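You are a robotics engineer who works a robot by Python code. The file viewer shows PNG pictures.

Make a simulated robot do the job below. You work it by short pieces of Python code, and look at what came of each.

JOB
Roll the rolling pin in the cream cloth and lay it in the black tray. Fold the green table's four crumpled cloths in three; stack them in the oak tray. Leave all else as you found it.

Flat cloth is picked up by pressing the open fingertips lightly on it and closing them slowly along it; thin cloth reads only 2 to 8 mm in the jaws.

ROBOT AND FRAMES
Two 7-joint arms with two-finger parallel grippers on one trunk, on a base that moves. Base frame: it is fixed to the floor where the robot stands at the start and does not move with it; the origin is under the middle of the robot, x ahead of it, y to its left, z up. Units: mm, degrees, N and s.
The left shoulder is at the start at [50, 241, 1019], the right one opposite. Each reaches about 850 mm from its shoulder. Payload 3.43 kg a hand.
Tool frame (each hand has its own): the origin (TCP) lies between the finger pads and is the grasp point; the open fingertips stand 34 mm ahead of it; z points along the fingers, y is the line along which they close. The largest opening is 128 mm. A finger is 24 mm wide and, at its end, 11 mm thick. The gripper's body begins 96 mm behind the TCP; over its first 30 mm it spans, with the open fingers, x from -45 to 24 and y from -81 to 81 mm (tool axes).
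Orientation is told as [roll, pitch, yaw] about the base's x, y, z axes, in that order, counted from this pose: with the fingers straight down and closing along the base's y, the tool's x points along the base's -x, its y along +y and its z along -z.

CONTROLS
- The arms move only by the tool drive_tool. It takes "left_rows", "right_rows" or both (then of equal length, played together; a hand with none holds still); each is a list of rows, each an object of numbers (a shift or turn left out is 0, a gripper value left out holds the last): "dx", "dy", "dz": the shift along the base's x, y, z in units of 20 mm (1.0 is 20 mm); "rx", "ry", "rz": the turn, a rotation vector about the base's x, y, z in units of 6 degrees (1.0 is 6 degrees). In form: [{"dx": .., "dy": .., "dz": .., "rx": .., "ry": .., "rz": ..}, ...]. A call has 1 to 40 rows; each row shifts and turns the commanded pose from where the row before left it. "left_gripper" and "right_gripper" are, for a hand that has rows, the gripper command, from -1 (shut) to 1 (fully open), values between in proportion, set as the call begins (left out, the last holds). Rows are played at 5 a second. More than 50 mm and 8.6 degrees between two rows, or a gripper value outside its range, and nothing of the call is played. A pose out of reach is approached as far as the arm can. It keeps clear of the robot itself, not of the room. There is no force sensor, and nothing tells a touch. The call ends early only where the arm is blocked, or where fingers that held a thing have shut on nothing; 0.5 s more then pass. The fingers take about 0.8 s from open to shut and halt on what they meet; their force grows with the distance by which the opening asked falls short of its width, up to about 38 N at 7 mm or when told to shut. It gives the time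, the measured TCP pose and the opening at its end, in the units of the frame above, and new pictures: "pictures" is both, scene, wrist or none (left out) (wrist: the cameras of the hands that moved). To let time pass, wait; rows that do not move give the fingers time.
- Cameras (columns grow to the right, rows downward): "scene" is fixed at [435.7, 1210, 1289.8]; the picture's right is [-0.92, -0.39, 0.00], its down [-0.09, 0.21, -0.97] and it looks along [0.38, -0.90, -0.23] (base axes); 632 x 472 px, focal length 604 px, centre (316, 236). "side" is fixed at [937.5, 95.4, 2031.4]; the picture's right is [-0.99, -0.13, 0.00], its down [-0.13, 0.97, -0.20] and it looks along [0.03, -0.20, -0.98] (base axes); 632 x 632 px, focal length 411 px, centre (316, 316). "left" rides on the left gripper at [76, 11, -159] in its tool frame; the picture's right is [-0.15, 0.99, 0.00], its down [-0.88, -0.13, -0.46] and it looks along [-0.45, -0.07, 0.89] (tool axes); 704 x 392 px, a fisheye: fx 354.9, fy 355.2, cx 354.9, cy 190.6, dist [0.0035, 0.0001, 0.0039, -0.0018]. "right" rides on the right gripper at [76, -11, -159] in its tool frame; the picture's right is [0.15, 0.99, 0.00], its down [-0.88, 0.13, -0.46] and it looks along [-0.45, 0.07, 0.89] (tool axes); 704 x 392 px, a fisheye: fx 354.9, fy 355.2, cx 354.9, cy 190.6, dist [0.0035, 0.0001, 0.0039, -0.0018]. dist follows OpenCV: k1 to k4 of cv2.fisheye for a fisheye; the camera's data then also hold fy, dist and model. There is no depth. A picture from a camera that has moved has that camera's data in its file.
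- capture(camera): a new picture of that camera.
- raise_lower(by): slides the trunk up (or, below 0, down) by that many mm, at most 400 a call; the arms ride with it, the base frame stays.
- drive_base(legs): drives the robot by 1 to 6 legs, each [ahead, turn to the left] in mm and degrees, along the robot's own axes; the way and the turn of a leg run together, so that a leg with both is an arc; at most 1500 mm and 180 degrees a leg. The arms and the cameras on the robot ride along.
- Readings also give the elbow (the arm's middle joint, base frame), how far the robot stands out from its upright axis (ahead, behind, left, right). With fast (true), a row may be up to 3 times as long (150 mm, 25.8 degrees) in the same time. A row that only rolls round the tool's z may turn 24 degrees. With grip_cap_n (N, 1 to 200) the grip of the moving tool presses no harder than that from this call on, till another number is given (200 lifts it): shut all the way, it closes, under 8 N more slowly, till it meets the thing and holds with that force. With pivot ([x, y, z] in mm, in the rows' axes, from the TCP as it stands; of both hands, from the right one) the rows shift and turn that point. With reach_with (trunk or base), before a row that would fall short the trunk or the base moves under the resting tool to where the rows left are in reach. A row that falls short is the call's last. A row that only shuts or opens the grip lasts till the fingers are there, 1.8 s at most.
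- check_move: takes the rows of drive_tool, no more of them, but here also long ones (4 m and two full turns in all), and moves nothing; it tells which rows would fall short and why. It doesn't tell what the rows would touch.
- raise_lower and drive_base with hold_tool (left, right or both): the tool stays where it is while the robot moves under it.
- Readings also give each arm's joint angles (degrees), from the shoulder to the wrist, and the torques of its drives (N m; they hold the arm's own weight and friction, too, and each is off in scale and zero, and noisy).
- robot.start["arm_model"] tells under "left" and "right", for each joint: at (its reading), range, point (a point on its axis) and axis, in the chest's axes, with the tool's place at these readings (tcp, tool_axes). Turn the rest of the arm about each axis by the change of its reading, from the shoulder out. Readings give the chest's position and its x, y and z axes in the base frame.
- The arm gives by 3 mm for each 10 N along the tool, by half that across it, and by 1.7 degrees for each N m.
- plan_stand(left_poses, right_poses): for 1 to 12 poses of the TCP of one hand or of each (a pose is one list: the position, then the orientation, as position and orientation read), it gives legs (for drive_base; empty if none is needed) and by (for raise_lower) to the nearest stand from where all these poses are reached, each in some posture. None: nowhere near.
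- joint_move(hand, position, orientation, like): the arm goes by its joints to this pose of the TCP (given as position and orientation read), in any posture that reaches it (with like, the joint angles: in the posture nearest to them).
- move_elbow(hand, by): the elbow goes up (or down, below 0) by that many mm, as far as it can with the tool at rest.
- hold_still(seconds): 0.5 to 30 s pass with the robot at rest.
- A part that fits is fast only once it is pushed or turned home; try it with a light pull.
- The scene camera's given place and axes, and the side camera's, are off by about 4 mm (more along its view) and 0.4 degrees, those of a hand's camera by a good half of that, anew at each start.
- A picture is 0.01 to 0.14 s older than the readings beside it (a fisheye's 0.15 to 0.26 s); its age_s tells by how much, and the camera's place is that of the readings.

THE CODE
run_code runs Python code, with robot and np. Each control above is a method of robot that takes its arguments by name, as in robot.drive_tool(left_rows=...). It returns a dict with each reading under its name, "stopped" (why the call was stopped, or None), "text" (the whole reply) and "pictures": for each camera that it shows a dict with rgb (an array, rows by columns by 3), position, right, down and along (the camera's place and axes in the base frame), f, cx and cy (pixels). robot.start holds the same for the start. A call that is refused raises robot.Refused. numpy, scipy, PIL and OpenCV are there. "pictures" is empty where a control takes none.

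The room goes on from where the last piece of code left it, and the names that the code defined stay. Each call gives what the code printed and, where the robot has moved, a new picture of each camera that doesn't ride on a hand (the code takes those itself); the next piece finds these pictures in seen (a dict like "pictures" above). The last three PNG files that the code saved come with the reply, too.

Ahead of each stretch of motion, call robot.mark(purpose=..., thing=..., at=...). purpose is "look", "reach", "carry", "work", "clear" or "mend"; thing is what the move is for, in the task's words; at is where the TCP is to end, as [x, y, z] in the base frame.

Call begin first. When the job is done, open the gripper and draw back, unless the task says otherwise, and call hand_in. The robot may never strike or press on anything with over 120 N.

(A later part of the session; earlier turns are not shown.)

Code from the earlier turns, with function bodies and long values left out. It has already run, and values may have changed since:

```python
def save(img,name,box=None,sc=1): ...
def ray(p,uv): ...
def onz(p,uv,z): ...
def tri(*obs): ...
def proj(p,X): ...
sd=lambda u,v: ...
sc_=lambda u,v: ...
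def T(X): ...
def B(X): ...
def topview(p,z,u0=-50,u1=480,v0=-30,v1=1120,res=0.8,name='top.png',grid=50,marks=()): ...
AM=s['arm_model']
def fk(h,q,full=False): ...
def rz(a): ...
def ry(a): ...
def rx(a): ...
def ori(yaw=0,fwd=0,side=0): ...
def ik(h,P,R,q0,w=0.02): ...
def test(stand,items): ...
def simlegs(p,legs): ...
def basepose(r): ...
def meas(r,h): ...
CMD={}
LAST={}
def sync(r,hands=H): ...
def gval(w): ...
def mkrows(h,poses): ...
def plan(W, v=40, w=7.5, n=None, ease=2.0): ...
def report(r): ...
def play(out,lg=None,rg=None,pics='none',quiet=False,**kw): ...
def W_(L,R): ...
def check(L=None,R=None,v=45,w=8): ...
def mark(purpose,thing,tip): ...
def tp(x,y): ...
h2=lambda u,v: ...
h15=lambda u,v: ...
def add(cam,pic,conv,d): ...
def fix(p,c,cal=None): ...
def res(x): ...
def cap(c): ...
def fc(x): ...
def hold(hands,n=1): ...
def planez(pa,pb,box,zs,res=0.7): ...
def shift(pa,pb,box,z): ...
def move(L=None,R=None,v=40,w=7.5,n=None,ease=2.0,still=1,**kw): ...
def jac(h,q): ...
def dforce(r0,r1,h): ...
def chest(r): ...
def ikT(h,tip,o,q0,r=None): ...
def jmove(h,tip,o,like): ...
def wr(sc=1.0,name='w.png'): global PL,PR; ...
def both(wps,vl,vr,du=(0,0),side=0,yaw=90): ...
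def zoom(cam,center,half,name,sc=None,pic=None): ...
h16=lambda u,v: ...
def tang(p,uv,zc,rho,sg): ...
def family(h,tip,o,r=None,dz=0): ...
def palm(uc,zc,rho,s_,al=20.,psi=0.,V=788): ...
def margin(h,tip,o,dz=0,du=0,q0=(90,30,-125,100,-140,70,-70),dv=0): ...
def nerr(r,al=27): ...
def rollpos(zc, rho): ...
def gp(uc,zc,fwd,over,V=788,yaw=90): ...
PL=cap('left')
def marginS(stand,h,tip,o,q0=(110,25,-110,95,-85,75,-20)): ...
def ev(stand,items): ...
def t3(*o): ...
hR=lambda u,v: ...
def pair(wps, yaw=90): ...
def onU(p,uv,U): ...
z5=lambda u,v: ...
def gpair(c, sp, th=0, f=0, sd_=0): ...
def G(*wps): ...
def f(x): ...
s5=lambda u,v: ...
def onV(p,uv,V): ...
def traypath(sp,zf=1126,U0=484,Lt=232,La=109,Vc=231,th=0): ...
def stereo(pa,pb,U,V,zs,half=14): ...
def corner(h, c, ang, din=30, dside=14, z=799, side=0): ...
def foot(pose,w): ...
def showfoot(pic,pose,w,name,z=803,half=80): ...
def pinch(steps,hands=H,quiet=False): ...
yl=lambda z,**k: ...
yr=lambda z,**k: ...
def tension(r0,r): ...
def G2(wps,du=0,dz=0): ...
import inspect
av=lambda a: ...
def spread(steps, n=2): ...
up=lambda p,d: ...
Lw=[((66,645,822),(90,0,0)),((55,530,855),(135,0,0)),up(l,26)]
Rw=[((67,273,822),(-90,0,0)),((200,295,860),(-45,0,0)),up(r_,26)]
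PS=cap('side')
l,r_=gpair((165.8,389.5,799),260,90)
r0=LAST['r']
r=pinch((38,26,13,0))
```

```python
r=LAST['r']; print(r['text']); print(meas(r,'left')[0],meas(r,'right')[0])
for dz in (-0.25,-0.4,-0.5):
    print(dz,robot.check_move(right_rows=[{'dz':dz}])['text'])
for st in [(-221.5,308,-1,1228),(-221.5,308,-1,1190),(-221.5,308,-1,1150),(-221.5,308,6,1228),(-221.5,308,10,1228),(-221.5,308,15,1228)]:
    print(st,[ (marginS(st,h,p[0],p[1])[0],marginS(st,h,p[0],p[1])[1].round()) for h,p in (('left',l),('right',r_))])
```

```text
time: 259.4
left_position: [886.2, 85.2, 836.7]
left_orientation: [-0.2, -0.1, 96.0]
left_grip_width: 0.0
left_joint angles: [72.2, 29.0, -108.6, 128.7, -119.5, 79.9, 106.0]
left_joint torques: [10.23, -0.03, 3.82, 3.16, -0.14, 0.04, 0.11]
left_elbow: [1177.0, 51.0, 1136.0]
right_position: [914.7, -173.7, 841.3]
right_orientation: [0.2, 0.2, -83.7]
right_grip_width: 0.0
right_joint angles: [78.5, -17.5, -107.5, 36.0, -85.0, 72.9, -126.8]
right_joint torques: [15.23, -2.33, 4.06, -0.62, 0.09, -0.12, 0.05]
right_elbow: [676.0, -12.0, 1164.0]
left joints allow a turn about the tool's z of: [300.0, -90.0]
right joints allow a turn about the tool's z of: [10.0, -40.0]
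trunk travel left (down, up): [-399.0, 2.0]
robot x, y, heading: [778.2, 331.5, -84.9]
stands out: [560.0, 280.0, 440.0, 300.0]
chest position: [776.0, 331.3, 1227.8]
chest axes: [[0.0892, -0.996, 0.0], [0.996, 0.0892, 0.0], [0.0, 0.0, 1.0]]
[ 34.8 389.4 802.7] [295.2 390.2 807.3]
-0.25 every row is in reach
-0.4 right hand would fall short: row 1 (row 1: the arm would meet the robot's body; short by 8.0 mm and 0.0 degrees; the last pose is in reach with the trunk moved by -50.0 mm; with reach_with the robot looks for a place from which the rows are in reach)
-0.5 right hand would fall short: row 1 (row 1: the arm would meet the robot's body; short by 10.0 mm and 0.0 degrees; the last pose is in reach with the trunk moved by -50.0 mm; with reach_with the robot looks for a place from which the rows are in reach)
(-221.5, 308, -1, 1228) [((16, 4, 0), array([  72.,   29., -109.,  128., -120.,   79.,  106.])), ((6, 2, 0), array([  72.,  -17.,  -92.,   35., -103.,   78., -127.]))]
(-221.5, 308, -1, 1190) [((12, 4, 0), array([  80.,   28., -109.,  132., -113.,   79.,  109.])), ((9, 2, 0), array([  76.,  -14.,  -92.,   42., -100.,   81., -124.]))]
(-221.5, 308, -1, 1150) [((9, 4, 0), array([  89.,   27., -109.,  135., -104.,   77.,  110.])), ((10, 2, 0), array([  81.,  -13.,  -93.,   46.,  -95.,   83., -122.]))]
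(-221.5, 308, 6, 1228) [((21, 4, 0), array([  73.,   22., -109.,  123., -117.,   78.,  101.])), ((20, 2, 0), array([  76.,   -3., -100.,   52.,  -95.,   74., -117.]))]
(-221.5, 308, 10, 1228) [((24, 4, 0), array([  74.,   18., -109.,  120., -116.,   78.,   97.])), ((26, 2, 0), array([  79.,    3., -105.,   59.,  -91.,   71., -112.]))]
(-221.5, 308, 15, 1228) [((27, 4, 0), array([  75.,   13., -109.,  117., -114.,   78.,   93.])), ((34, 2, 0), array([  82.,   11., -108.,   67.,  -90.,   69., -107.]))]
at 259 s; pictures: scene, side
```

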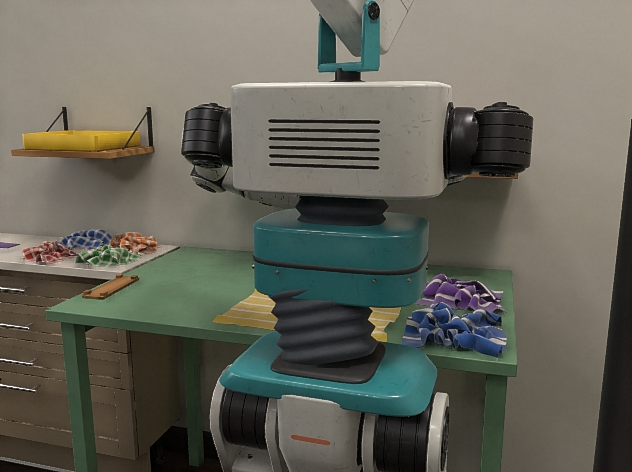

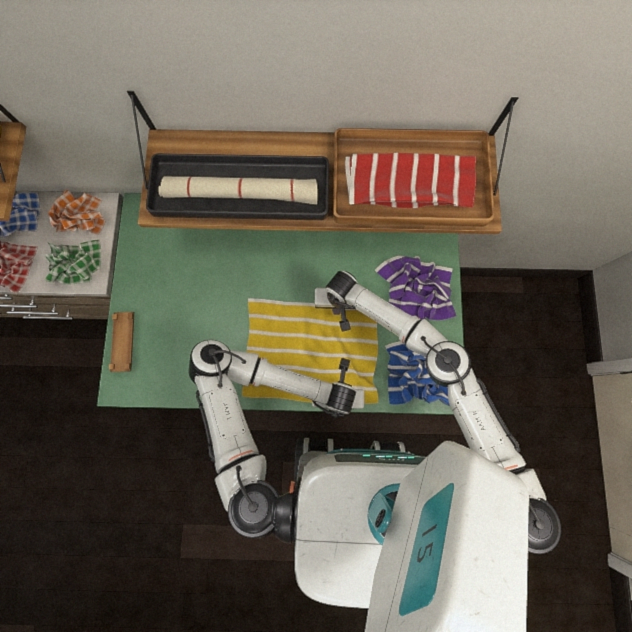

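```python
over,out_,back=traypath(257,zf=1130)
rel=[((498,231,1147),257,0,45),((425,231,1225),257,0,36)]
allw=[((265,265,1345),257,0,30)]+over+out_+back+rel
for st in [(-221.5,308,-1,1228),(-221.5,308,-1,1180),(-221.5,308,5,1228)]:
    print(st)
    for h,i in (('left',0),('right',1)):
        q=(110,25,-110,95,-85,75,-20);o=[]
        for w_ in allw:
            p=gpair(*w_)[i];m,q2=marginS(st,h,p[0],p[1]);o.append((m[0],m[1],m[2]))
        print(' ',h,o)
print(AM['right']['range'])
```

```text
(-221.5, 308, -1, 1228)
  left [(22, 6, 0), (29, 6, 0), (29, 2, 0), (33, 2, 0), (34, 2, 0), (34, 2, 0), (33, 2, 0), (30, 2, 0), (26, 2, 0), (27, 2, 0), (32, 2, 0), (35, 2, 0), (37, 2, 0), (36, 2, 0), (37, 2, 0)]
  right [(21, 6, 0), (30, 6, 0), (37, 1, 0), (39, 1, 0), (40, 1, 0), (42, 1, 0), (44, 1, 0), (41, 3, 0), (39, 3, 0), (39, 3, 0), (40, 3, 0), (40, 3, 0), (40, 3, 0), (40, 3, 0), (40, 6, 0)]
(-221.5, 308, -1, 1180)
  left [(18, 6, 0), (24, 2, 0), (22, 2, 0), (27, 2, 0), (29, 2, 0), (29, 2, 0), (28, 2, 0), (27, 2, 0), (22, 2, 0), (24, 2, 0), (30, 2, 0), (34, 2, 0), (35, 2, 0), (34, 2, 0), (34, 2, 0)]
  right [(17, 6, 0), (27, 6, 0), (35, 1, 0), (37, 1, 0), (38, 1, 0), (39, 1, 0), (41, 1, 0), (43, 3, 0), (41, 3, 0), (40, 3, 0), (41, 3, 0), (41, 3, 0), (41, 3, 0), (42, 3, 0), (36, 6, 0)]
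(-221.5, 308, 5, 1228)
  left [(24, 6, 0), (24, 2, 0), (20, 2, 0), (24, 2, 0), (25, 2, 0), (24, 2, 0), (23, 2, 0), (19, 2, 0), (11, 2, 0), (14, 2, 0), (22, 2, 0), (26, 2, 0), (27, 2, 0), (26, 2, 0), (28, 2, 0)]
  right [(18, 6, 0), (26, 6, 0), (35, 1, 0), (37, 1, 0), (38, 1, 0), (40, 1, 0), (42, 1, 0), (41, 3, 0), (39, 3, 0), (39, 3, 0), (39, 3, 0), (39, 3, 0), (40, 3, 0), (40, 3, 0), (37, 6, 0)]
[[-66.0, 170.0], [-23.0, 147.0], [-147.0, 147.0], [2.0, 144.0], [-164.0, 164.0], [-115.0, 115.0], [-172.0, 172.0]]
at 259 s; pictures: none, as the robot has not moved
```

```python
def play(out,lg=None,rg=None,pics='none',quiet=False,**kw):
    N=len(next(iter(out.values())))
    for i0 in range(0,N,40):
        a={h+'_rows':mkrows(h,out[h][i0:i0+40]) for h in out}
        c_=robot.check_move(**a)
        if 'every row' not in c_['text']: print(c_['text']);raise RuntimeError('not in reach; nothing moved')
        if lg is not None: a['left_gripper']=gval(lg)
        if rg is not None: a['right_gripper']=gval(rg)
        r=robot.drive_tool(pictures=pics,**a,**kw);LAST['r']=r
        for h in out: CMD[h]=out[h][min(i0+39,N-1)]
        bad=r['stopped'] or 'out of reach' in r['text'] or any(np.linalg.norm(meas(r,h)[0]-CMD[h][0])>12 for h in out)
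        if bad:
            report(r);print(r['text']);raise RuntimeError('move ended short')
    if not quiet: report(r)
    return r
sync(LAST['r'])
mark('mend','yellow cloth: pinch its first fold line again',l[0])
r=move(L=[(CMD['left'][0]+[0,0,7],None)],R=[(CMD['right'][0]+[0,0,3],None)],n=2,still=0,lg=50,rg=50)
r=robot.raise_lower(by=-55,hold_tool='both');print(r['stopped']);sync(r);report(r)
l,r_=gpair((165,389.5,799),260,90)
c_=check([l],[r_])
```

```text
left tip [ 34.9 389.2 809.8] err [ 0.  -0.2  0.1] aerr 0.1 w 49.8 q [  73.   29. -108.  130. -118.   80.  106.]
right tip [295.4 390.2 811.2] err [0.2 0.1 0.9] aerr 0.1 w 50.4 q [  79.  -17. -107.   37.  -85.   73. -126.]
{'time': 260.3, "left joints allow a turn about the tool's z of": [300.0, -90.0], "right joints allow a turn about the tool's z of": [150.0, -40.0]} chest z 1227.8
None
left tip [ 34.4 389.4 810.4] err [0. 0. 0.] aerr 0.0 w 49.8 q [  79.   30. -102.  135. -109.   85.  108.]
right tip [294.8 390.4 811. ] err [0. 0. 0.] aerr 0.0 w 50.4 q [  86.  -14. -105.   44.  -82.   77. -123.]
{'time': 261.7} chest z 1173.0
1 rows: every row is in reach
at 262 s; pictures: scene, side
```

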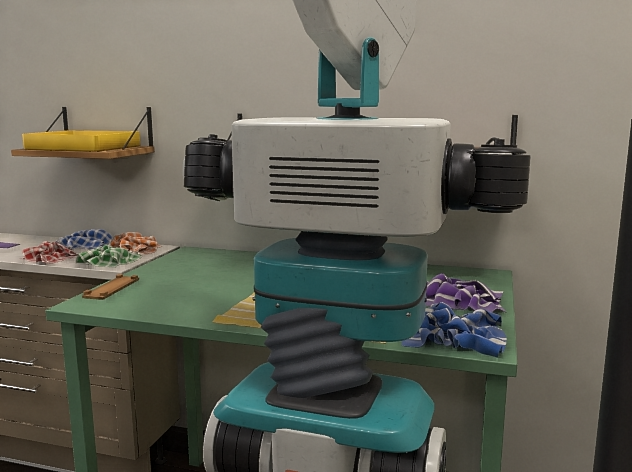

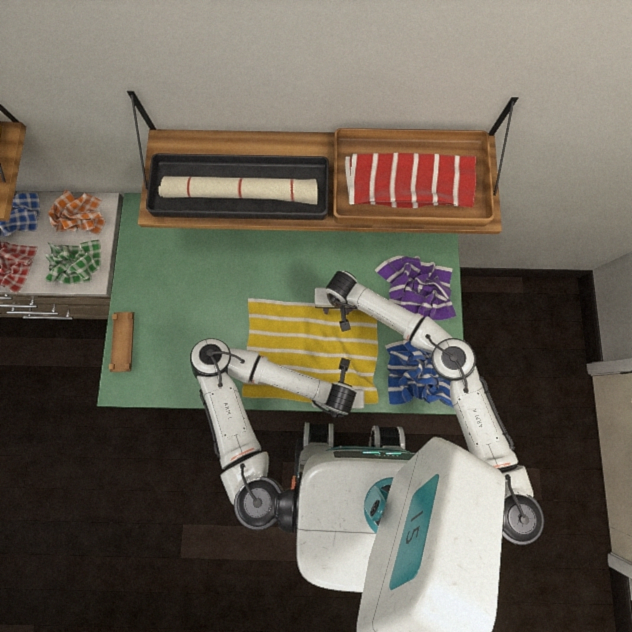

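```python
r0=LAST['r']
r=move([l],[r_],n=3,still=0)
fl,fr=dforce(r0,r,'left'),dforce(r0,r,'right');print(fl,fr)
if fl[2]>3.5 and fr[2]>3.5:
    mark('work','yellow cloth: pinch its first fold line',l[0])
    r=pinch((38,26,13,0))
wr()
```

```text
left tip [ 35.  389.  801.5] err [ 0.  -0.5  2.5] aerr 0.2 w 49.8 q [  78.   30. -103.  134. -111.   84.  107.]
right tip [295.3 389.  801.3] err [ 0.3 -0.5  2.3] aerr 0.4 w 50.4 q [  84.  -15. -106.   43.  -83.   76. -123.]
{'time': 262.6, "left joints allow a turn about the tool's z of": [290.0, -70.0], "right joints allow a turn about the tool's z of": [290.0, -50.0]} chest z 1173.8
[0.3 1.4 7.8] [-0.1 -0.8  7. ]
widths 2.4 3.0 t 272.7
at 273 s; pictures: scene, side, w.png
```

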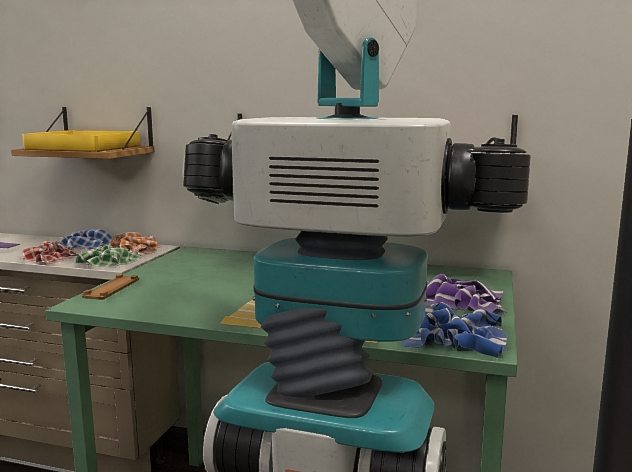

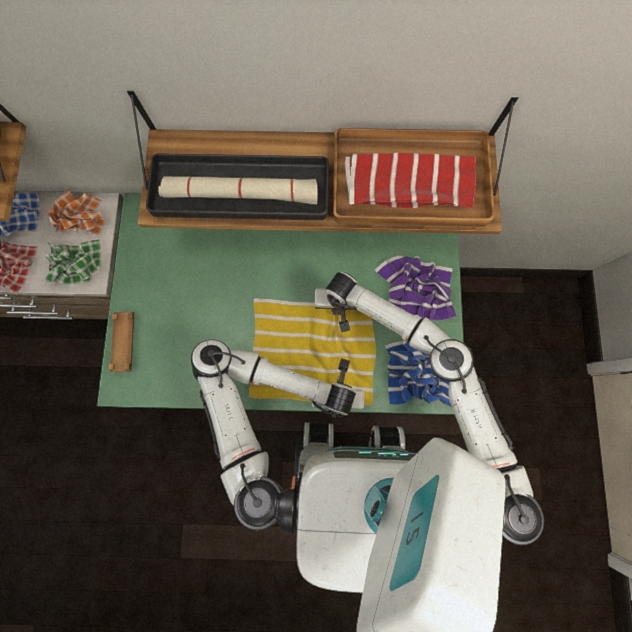

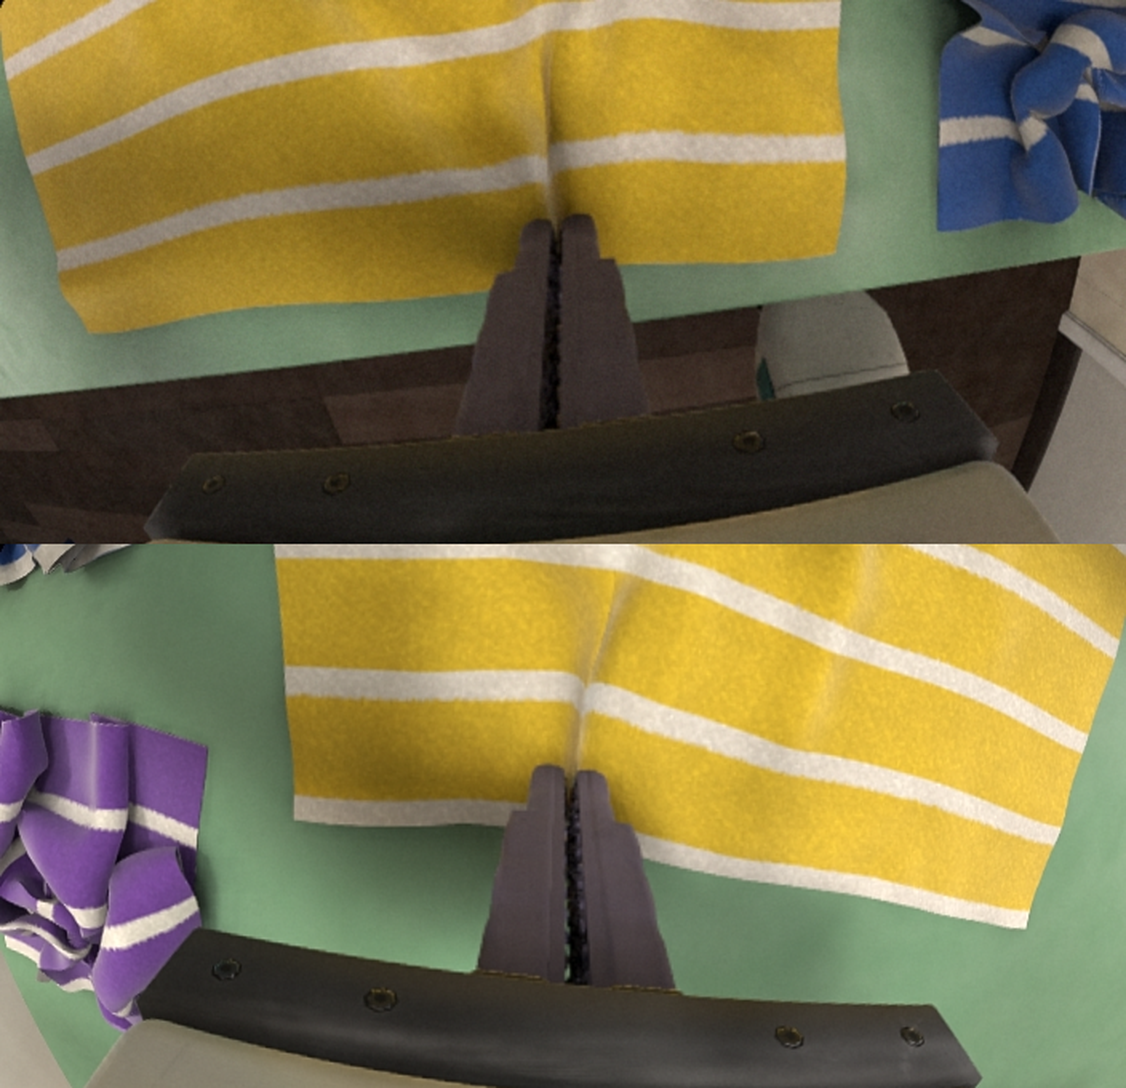

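```python
def play(out,lg=None,rg=None,pics='none',quiet=False,**kw):
    N=len(next(iter(out.values())))
    for i0 in range(0,N,40):
        a={h+'_rows':mkrows(h,out[h][i0:i0+40]) for h in out}
        if lg is not None: a['left_gripper']=gval(lg)
        if rg is not None: a['right_gripper']=gval(rg)
        r=robot.drive_tool(pictures=pics,**a,**kw);LAST['r']=r
        for h in out: CMD[h]=out[h][min(i0+39,N-1)]
        bad=r['stopped'] or 'out of reach' in r['text'] or any(np.linalg.norm(meas(r,h)[0]-CMD[h][0])>12 for h in out)
        if bad:
            report(r);print(r['text']);raise RuntimeError('move ended short')
    if not quiet: report(r)
    return r
def ok(**k): return 'every row' in check(**k)['text']
lift=[((165,395,860),259,89,0),((168,405,980),258,78,0),((185,375,1100),257,45,8),((225,310,1225),257,14,20),((265,265,1345),257,0,30)]
over,out_,back=traypath(257,zf=1130,Lt=240,La=105)
rel=[((498,231,1147),257,0,45),((425,231,1225),257,0,36)]
a=ok(**G(*lift));b=ok(**G(*(lift+over+out_+back+rel)))
if a and b:
    mark('carry','yellow cloth: to the oak tray',gpair(*over[-1])[0][0])
    r=move(**G(*lift),v=[26,36,40,40,40],w=6.5)
    wr()
```

```text
16 rows: every row is in reach
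35 rows: every row is in reach
left tip [ 265.   393.6 1344.9] err [-0.   0.1 -0.1] aerr 0.1 w 2.1 q [144.  18. -92.  69. -70. 104. -36.]
right tip [ 264.8  135.5 1344.4] err [-0.2 -1.  -0.6] aerr 0.5 w 3.0 q [143.  27. -90.  73. -72. 106. -42.]
{'time': 277.4, "left joints allow a turn about the tool's z of": [130.0, -220.0], "right joints allow a turn about the tool's z of": [220.0, -130.0]} chest z 1172.9
at 277 s; pictures: scene, side, w.png
```

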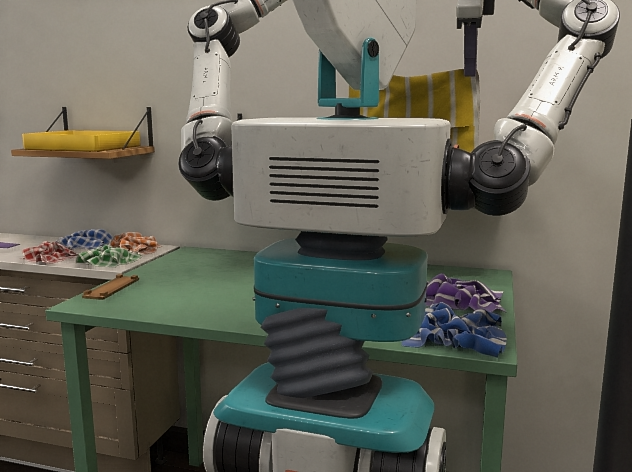

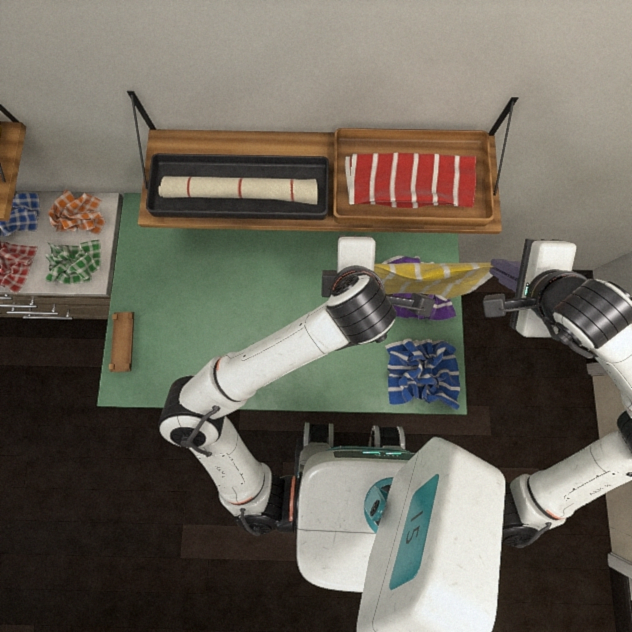

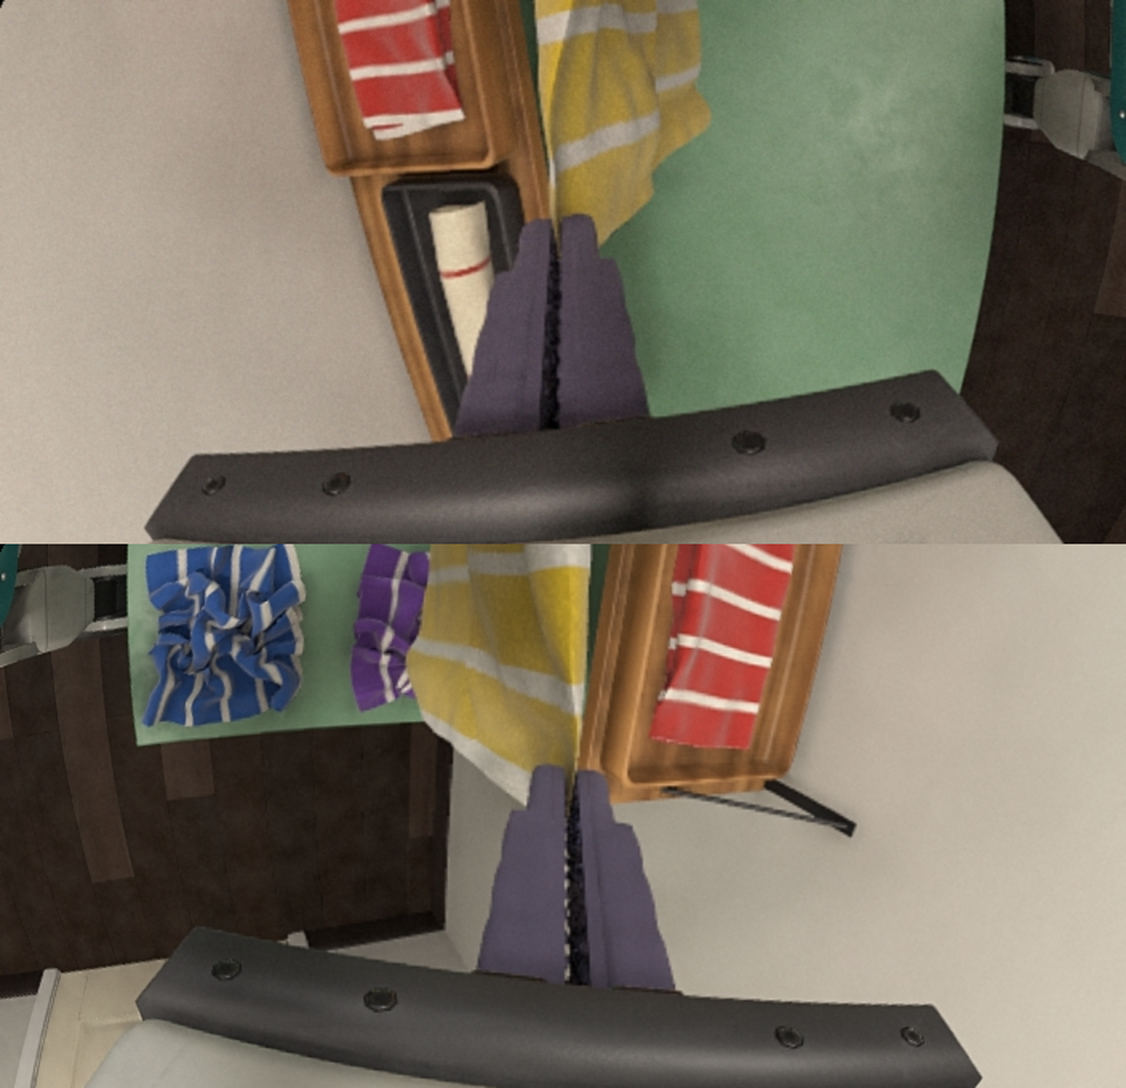

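```python
def avg(c,n=5):
    a=[cap(c) for i in range(n)];p=dict(a[0]);p['rgb']=av(a);return p
SC=avg('scene');PS=avg('side')
save(SC['rgb'],'a.png',(340,40,500,170),7);save(PS['rgb'],'b.png',(330,140,540,330),5)
print(T(LAST['r']['right_elbow']),T(LAST['r']['left_elbow']))
wr()
```

```text
[  -7.4  -63.  1401. ] [   9.2  617.1 1418. ]
at 280 s; pictures: a.png, b.png, w.png
```

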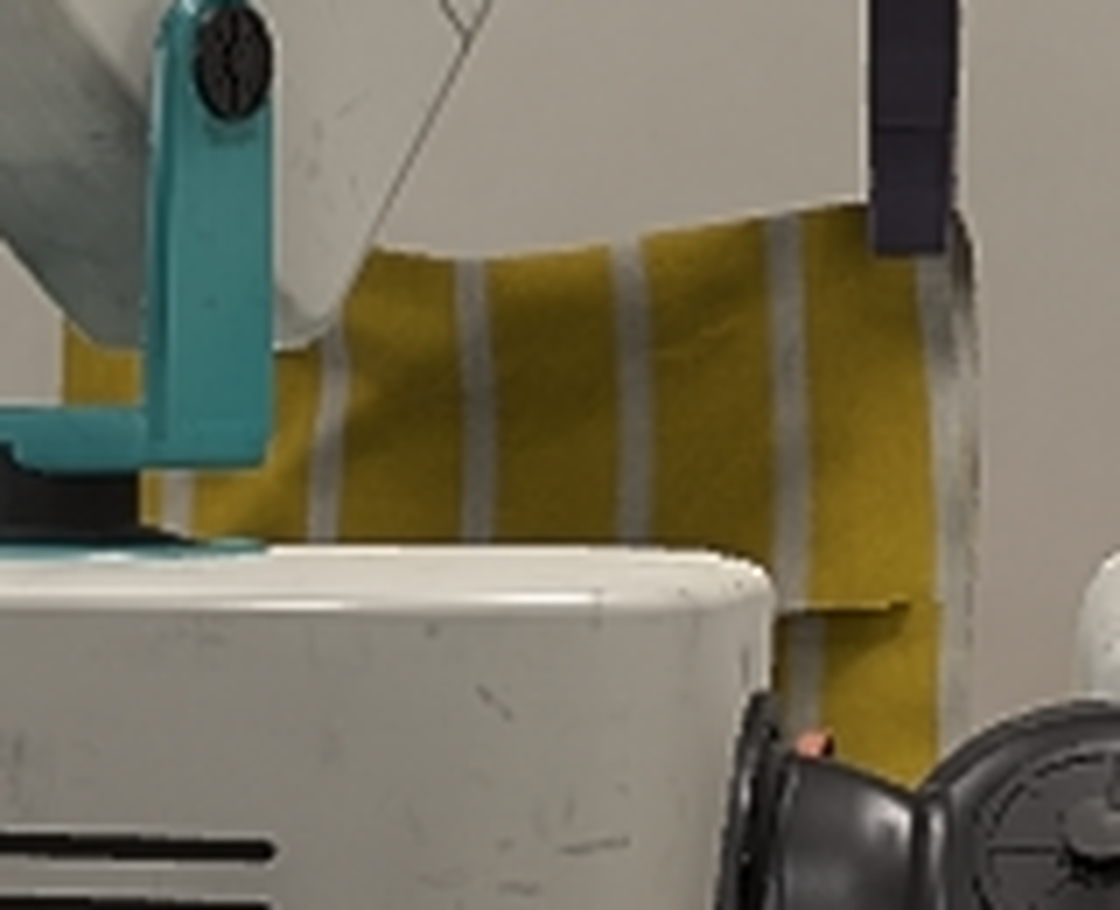

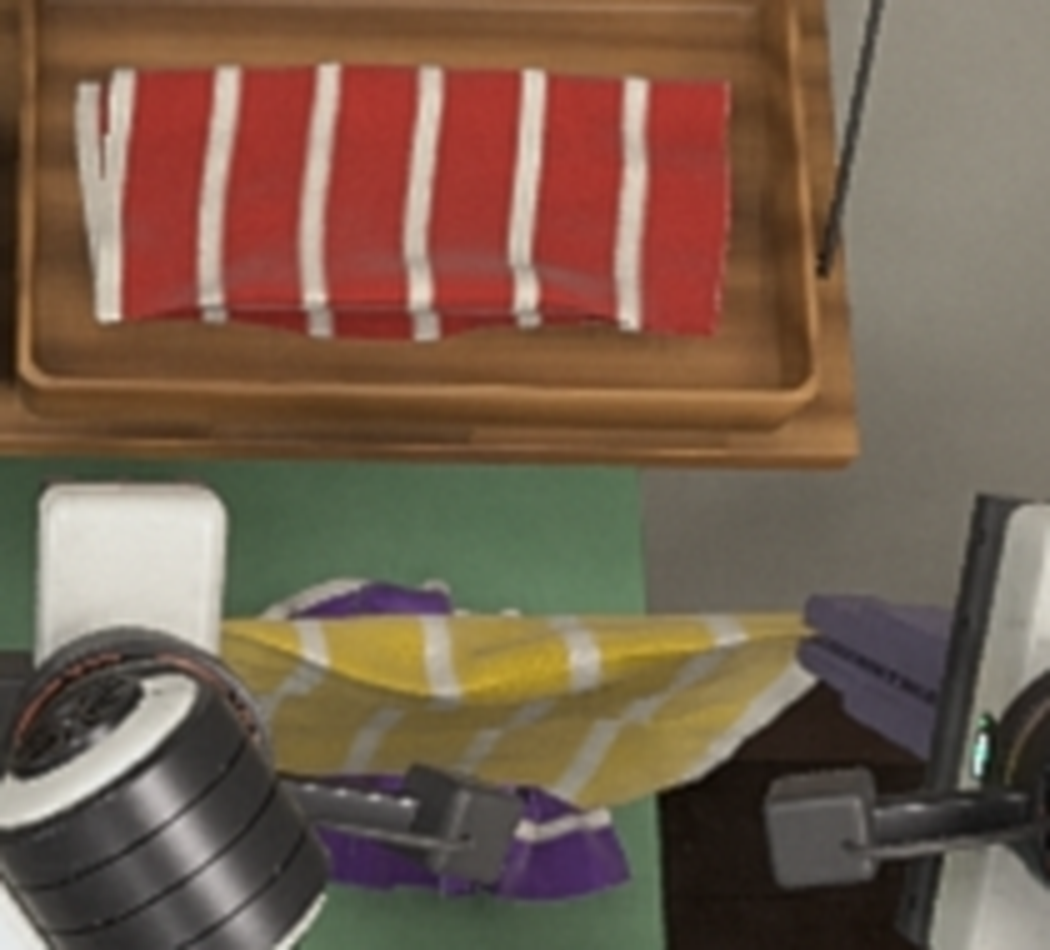

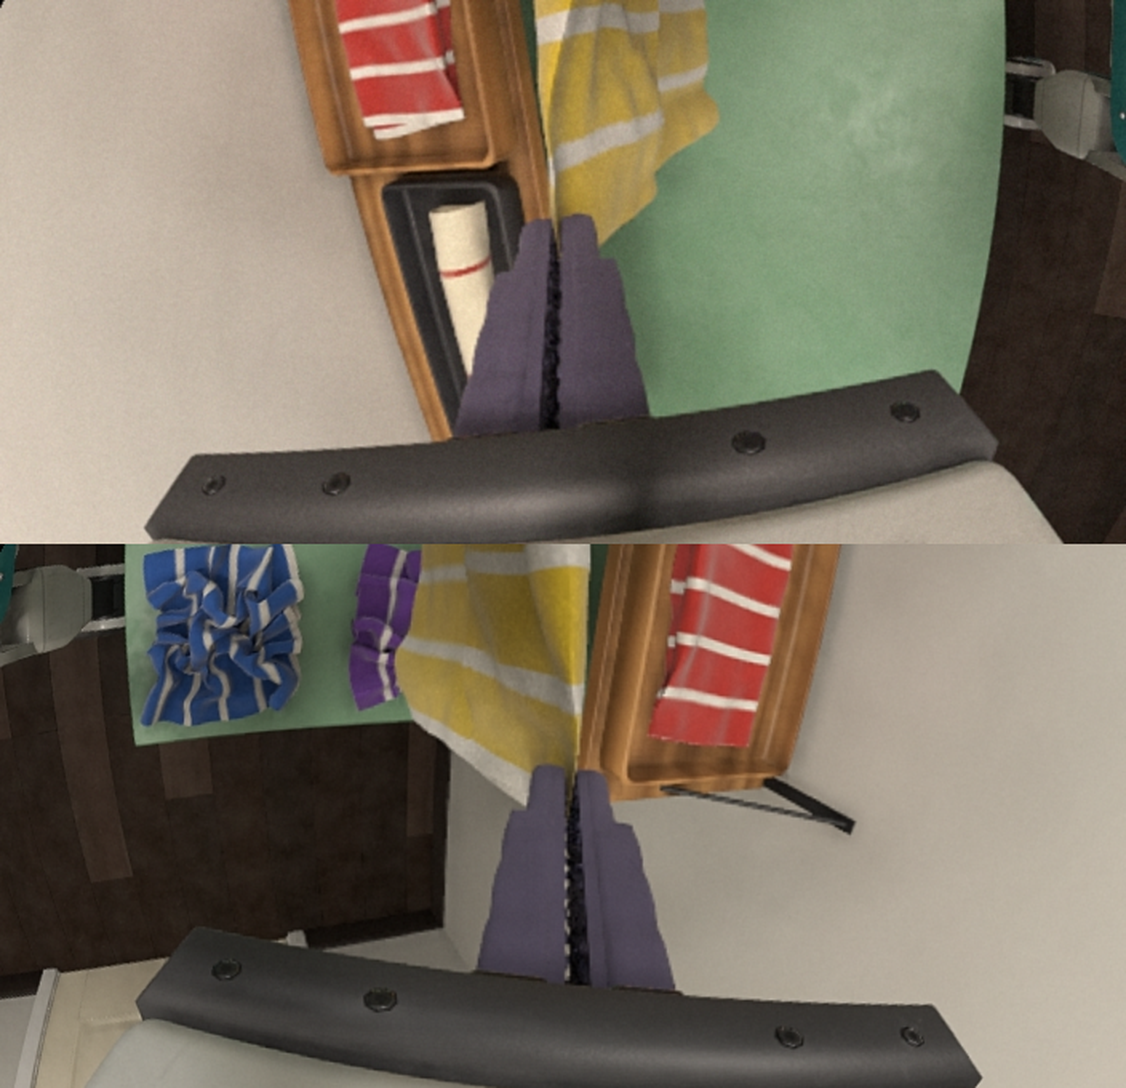

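```python
s7=lambda x,y:((x+0.5)/7-0.5+340,(y+0.5)/7-0.5+40)
for nm,uv in dict(tip=(908,255),Abot=(880,607),Abot2=(790,611),top=(860,203),mid=(500,258)).items(): print(nm,onU(SC,s7(*uv),262))
s5b=lambda x,y:((x+0.5)/5-0.5+330,(y+0.5)/5-0.5+140)
# lower corners seen from the wrist cameras, on the hanging plane
for nm,P_,uv in (('L long',PL,h16(718,122)),('L A',PL,h16(656,196)),('R long',PR,hR(400,695)),('R A',PR,hR(440,738))):
    o,d=ray(P_,uv);o=T(o);d=T(B(o)+d)-o
    print(nm,[ (o+d*(v-o[1])/d[1]).round() for v in ((408,400) if nm[0]=='L' else (121,130))])
```

```text
tip [ 262.   134.8 1338.7]
Abot [ 262.   137.6 1231.1]
Abot2 [ 262.   165.4 1229.5]
top [ 262.   150.1 1354.5]
mid [ 262.   261.3 1339.3]
L long [array([ 295.,  408., 1022.]), array([ 283.,  400., 1065.])]
L A [array([ 270.,  408., 1238.]), array([ 259.,  400., 1262.])]
R long [array([ 260.,  121., 1119.]), array([ 250.,  130., 1156.])]
R A [array([ 257.,  121., 1222.]), array([ 247.,  130., 1250.])]
at 280 s; pictures: none, as the robot has not moved
```

```python
over,out_,back=traypath(259,zf=1130,Lt=252,La=108,U0=482)
if ok(**G(*(over+out_+back+rel))):
    r=move(**G(*over),v=[36,26,14],w=6)
    r=robot.hold_still(seconds=1.0)
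    wr();PS=avg('side',3);save(PS['rgb'],'b.png',(320,60,560,260),5);SC=avg('scene',3);save(SC['rgb'],'a.png',(300,0,520,170),5)
```

```text
21 rows: left hand would fall short: row 6 (row 6: the arm is stretched; short by 21.0 mm and 1.0 degrees; another posture of the arm reaches the last pose; with reach_with the robot looks for a place from which the rows are in reach)
at 280 s; pictures: scene, side
```

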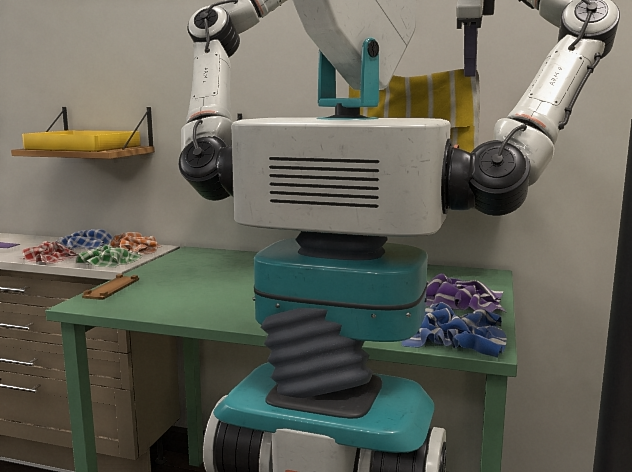

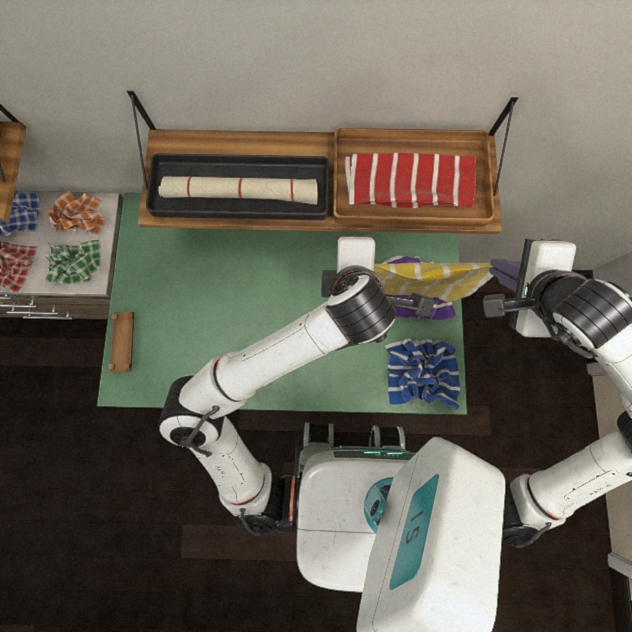

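```python
r=robot.raise_lower(by=55);sync(r);report(r)
if ok(**G(*(over+out_+back+rel))):
    r=move(**G(*over),v=[36,26,14],w=6)
    r=robot.hold_still(seconds=1.0)
    wr();PS=avg('side',3);save(PS['rgb'],'b.png',(320,60,560,260),5);SC=avg('scene',3);save(SC['rgb'],'a.png',(300,0,520,170),5)
```

```text
left tip [ 265.6  393.8 1399. ] err [0. 0. 0.] aerr 0.0 w 2.1 q [145.  18. -92.  69. -70. 104. -36.]
right tip [ 264.8  135.4 1398.9] err [0. 0. 0.] aerr 0.0 w 3.0 q [144.  27. -91.  73. -72. 105. -42.]
{'time': 281.1} chest z 1228.4
18 rows: every row is in reach
left tip [ 469.4  359.8 1401.7] err [-0.6 -0.7 -0.3] aerr 0.4 w 2.1 q [ 133.    8. -100.   56.  -94.   73.  -40.]
right tip [ 470.  102. 1403.] err [-0.   0.5  1. ] aerr 0.3 w 3.0 q [132.  27. -97.  66. -95.  72. -50.]
{'time': 283.6, "left joints allow a turn about the tool's z of": [130.0, -210.0], "right joints allow a turn about the tool's z of": [220.0, -120.0]} chest z 1227.8
at 286 s; pictures: scene, side, w.png, b.png, a.png
```

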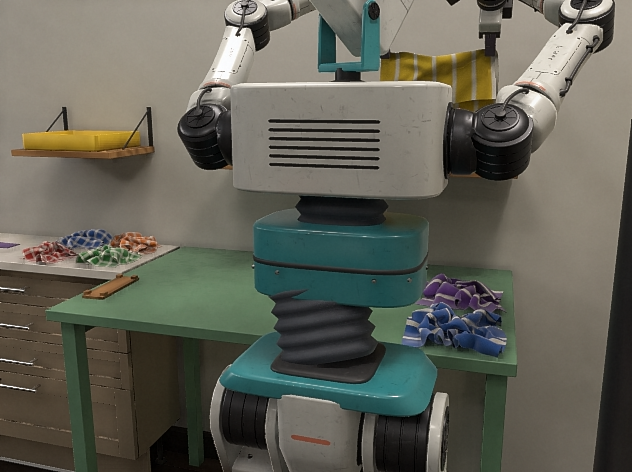

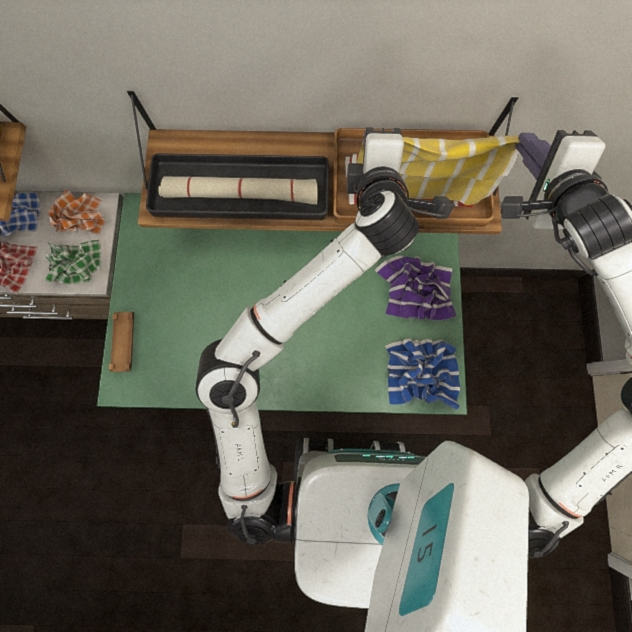

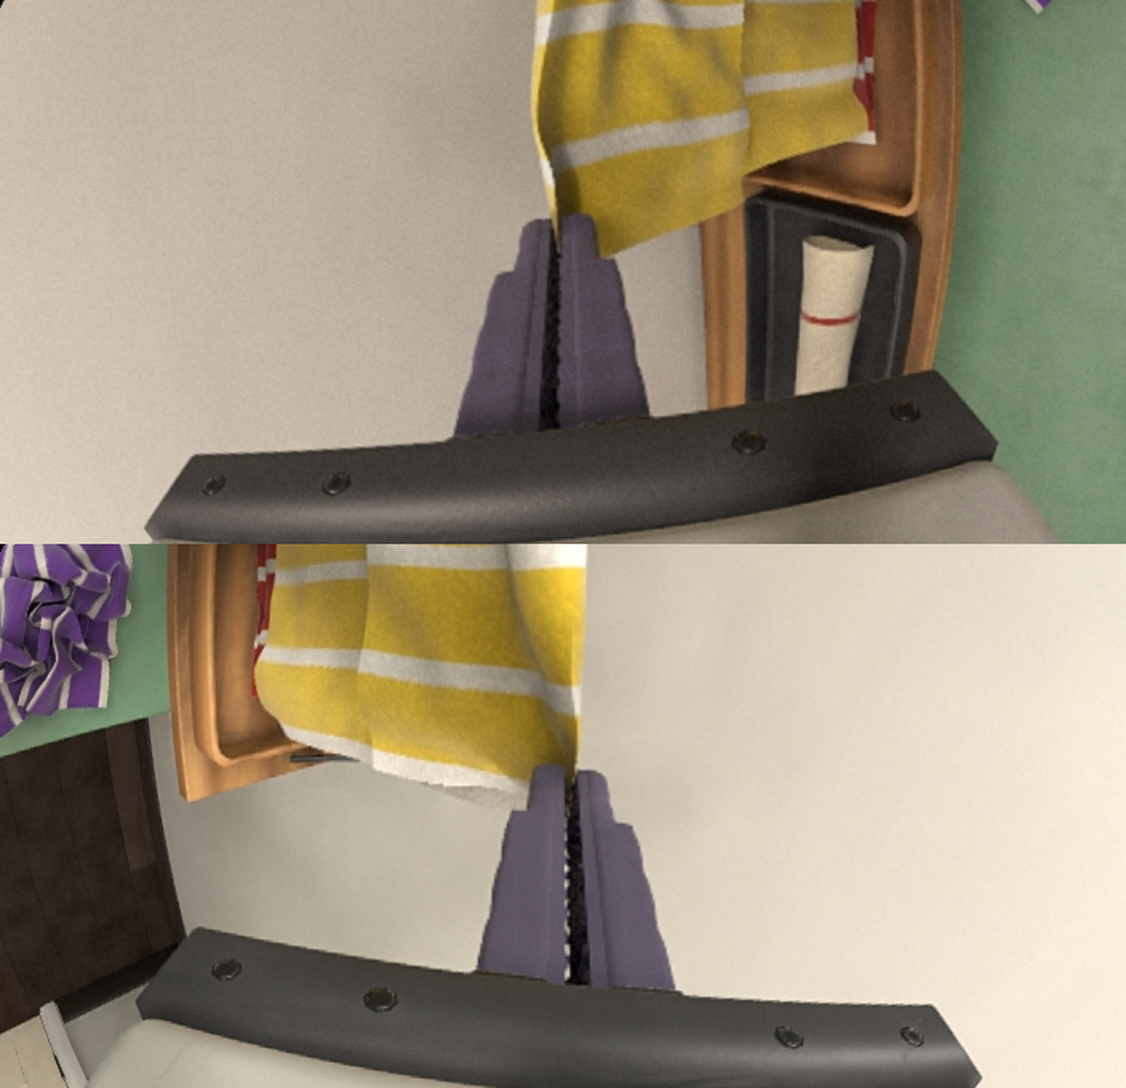

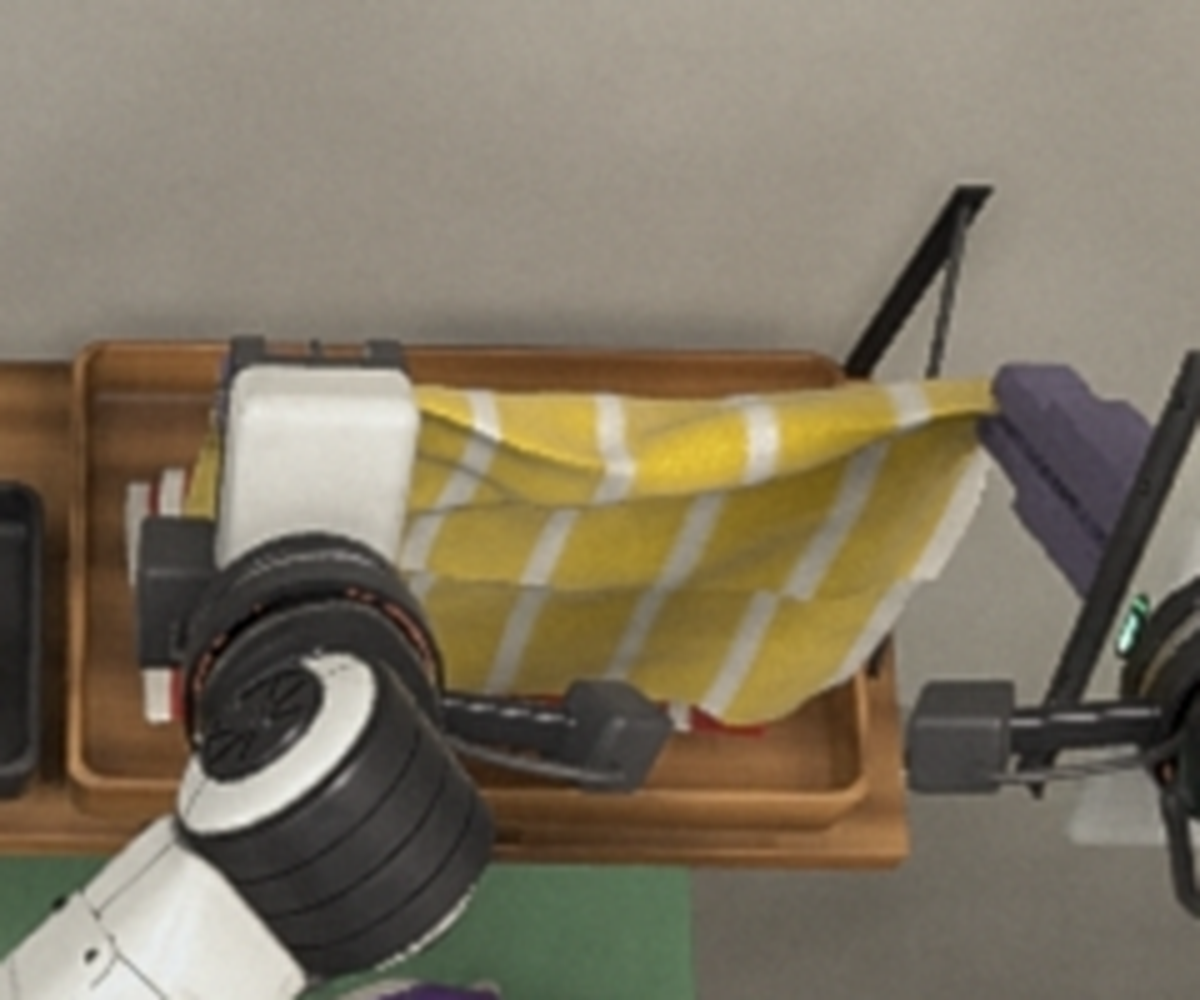

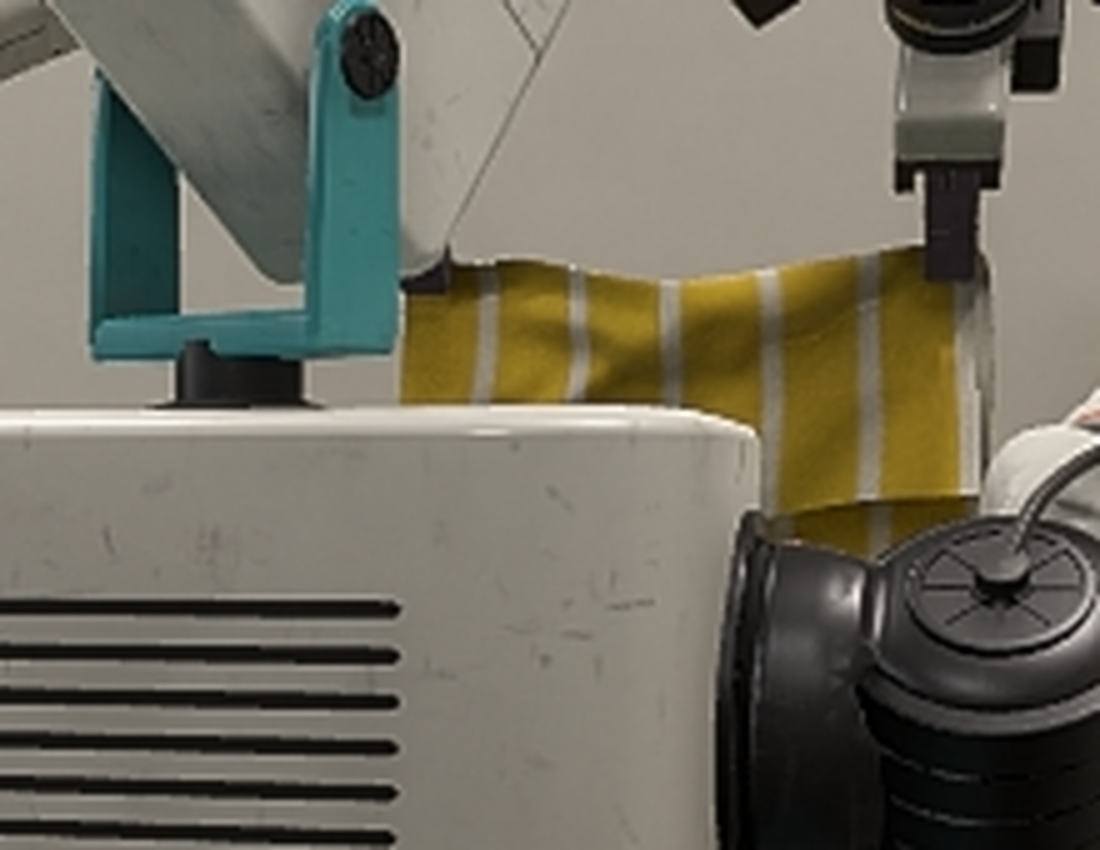

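```python
sb=lambda x,y:((x+0.5)/5-0.5+320,(y+0.5)/5-0.5+60)
sa=lambda x,y:((x+0.5)/5-0.5+300,(y+0.5)/5-0.5)
print('long s1',t3((PS,sb(715,712)),(PR,hR(262,657))))
print('long s2',t3((PS,sb(620,680)),(PR,hR(275,575))))
print('long corner R',t3((PS,sb(850,672)),(PR,hR(283,735))))
print('A corner R',t3((PS,sb(935,578)),(PR,hR(372,768)),(SC,sa(978,495))))
print('A s1',t3((PS,sb(797,598)),(PR,hR(360,662)),(SC,sa(872,498))))
print('A s5',t3((PS,sb(412,568)),(PL,h16(747,122))))
for z in (1140,1150,1160): print(z,T(onz(PL,h16(868,132),z)).round(),T(onz(PL,h16(856,73),z)).round(),T(onz(PS,sb(500,692),z)).round())
```

```text
long s1 (array([ 476.9,  120.4, 1159.4]), np.float64(1.4))
long s2 (array([ 471.2,  173.8, 1191.4]), np.float64(4.3))
long corner R (array([ 470.7,   78.8, 1204.7]), np.float64(4.1))
A corner R (array([ 469.4,   80.7, 1290.5]), np.float64(1.0))
A s1 (array([ 461.2,  133.2, 1288.7]), np.float64(2.3))
A s5 (array([ 402.4,  309.5, 1386.6]), np.float64(8.4))
1140 [ 486.  365. 1140.] [ 495.  325. 1140.] [ 496.  213. 1140.]
1150 [ 481.  363. 1150.] [ 489.  324. 1150.] [ 491.  216. 1150.]
1160 [ 476.  361. 1160.] [ 484.  323. 1160.] [ 485.  218. 1160.]
at 286 s; pictures: none, as the robot has not moved
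```

```python
over,out_,back=traypath(259,zf=1130,Lt=245,La=111,U0=481)
print(out_,back)
mark('work','yellow cloth: fold it in three onto the stack',gpair(*out_[-1])[0][0])
r=move(**G(*out_),v=[12,12,16,20,18])
wr();PS=avg('side',3);save(PS['rgb'],'b.png',(320,60,560,260),5)
```

```text
[((476, 231, 1380), 259, 0, 57), ((488, 231, 1370), 259, 0, 58), ((509, 231, 1355), 259, 0, 59), ((561, 231, 1303), 259, 0, 62), ((620, 231, 1244), 259, 0, 65)] [((611, 231, 1237), 259, 0, 64), ((568, 231, 1195), 259, 0, 57), ((528, 231, 1159), 259, 0, 50), ((505, 231, 1143), 259, 0, 47)]
left tip [ 619.2  360.1 1244.2] err [-0.8 -0.4  0.2] aerr 0.2 w 2.4 q [ 111.    1. -111.   40. -110.   46.  -33.]
right tip [ 619.5  101.8 1244. ] err [-0.5  0.3  0. ] aerr 0.3 w 3.0 q [ 109.   20. -103.   51. -113.   42.  -44.]
{'time': 289.3, "left joints allow a turn about the tool's z of": [140.0, -210.0], "right joints allow a turn about the tool's z of": [230.0, -130.0]} chest z 1227.5
at 290 s; pictures: scene, side, w.png, b.png
```

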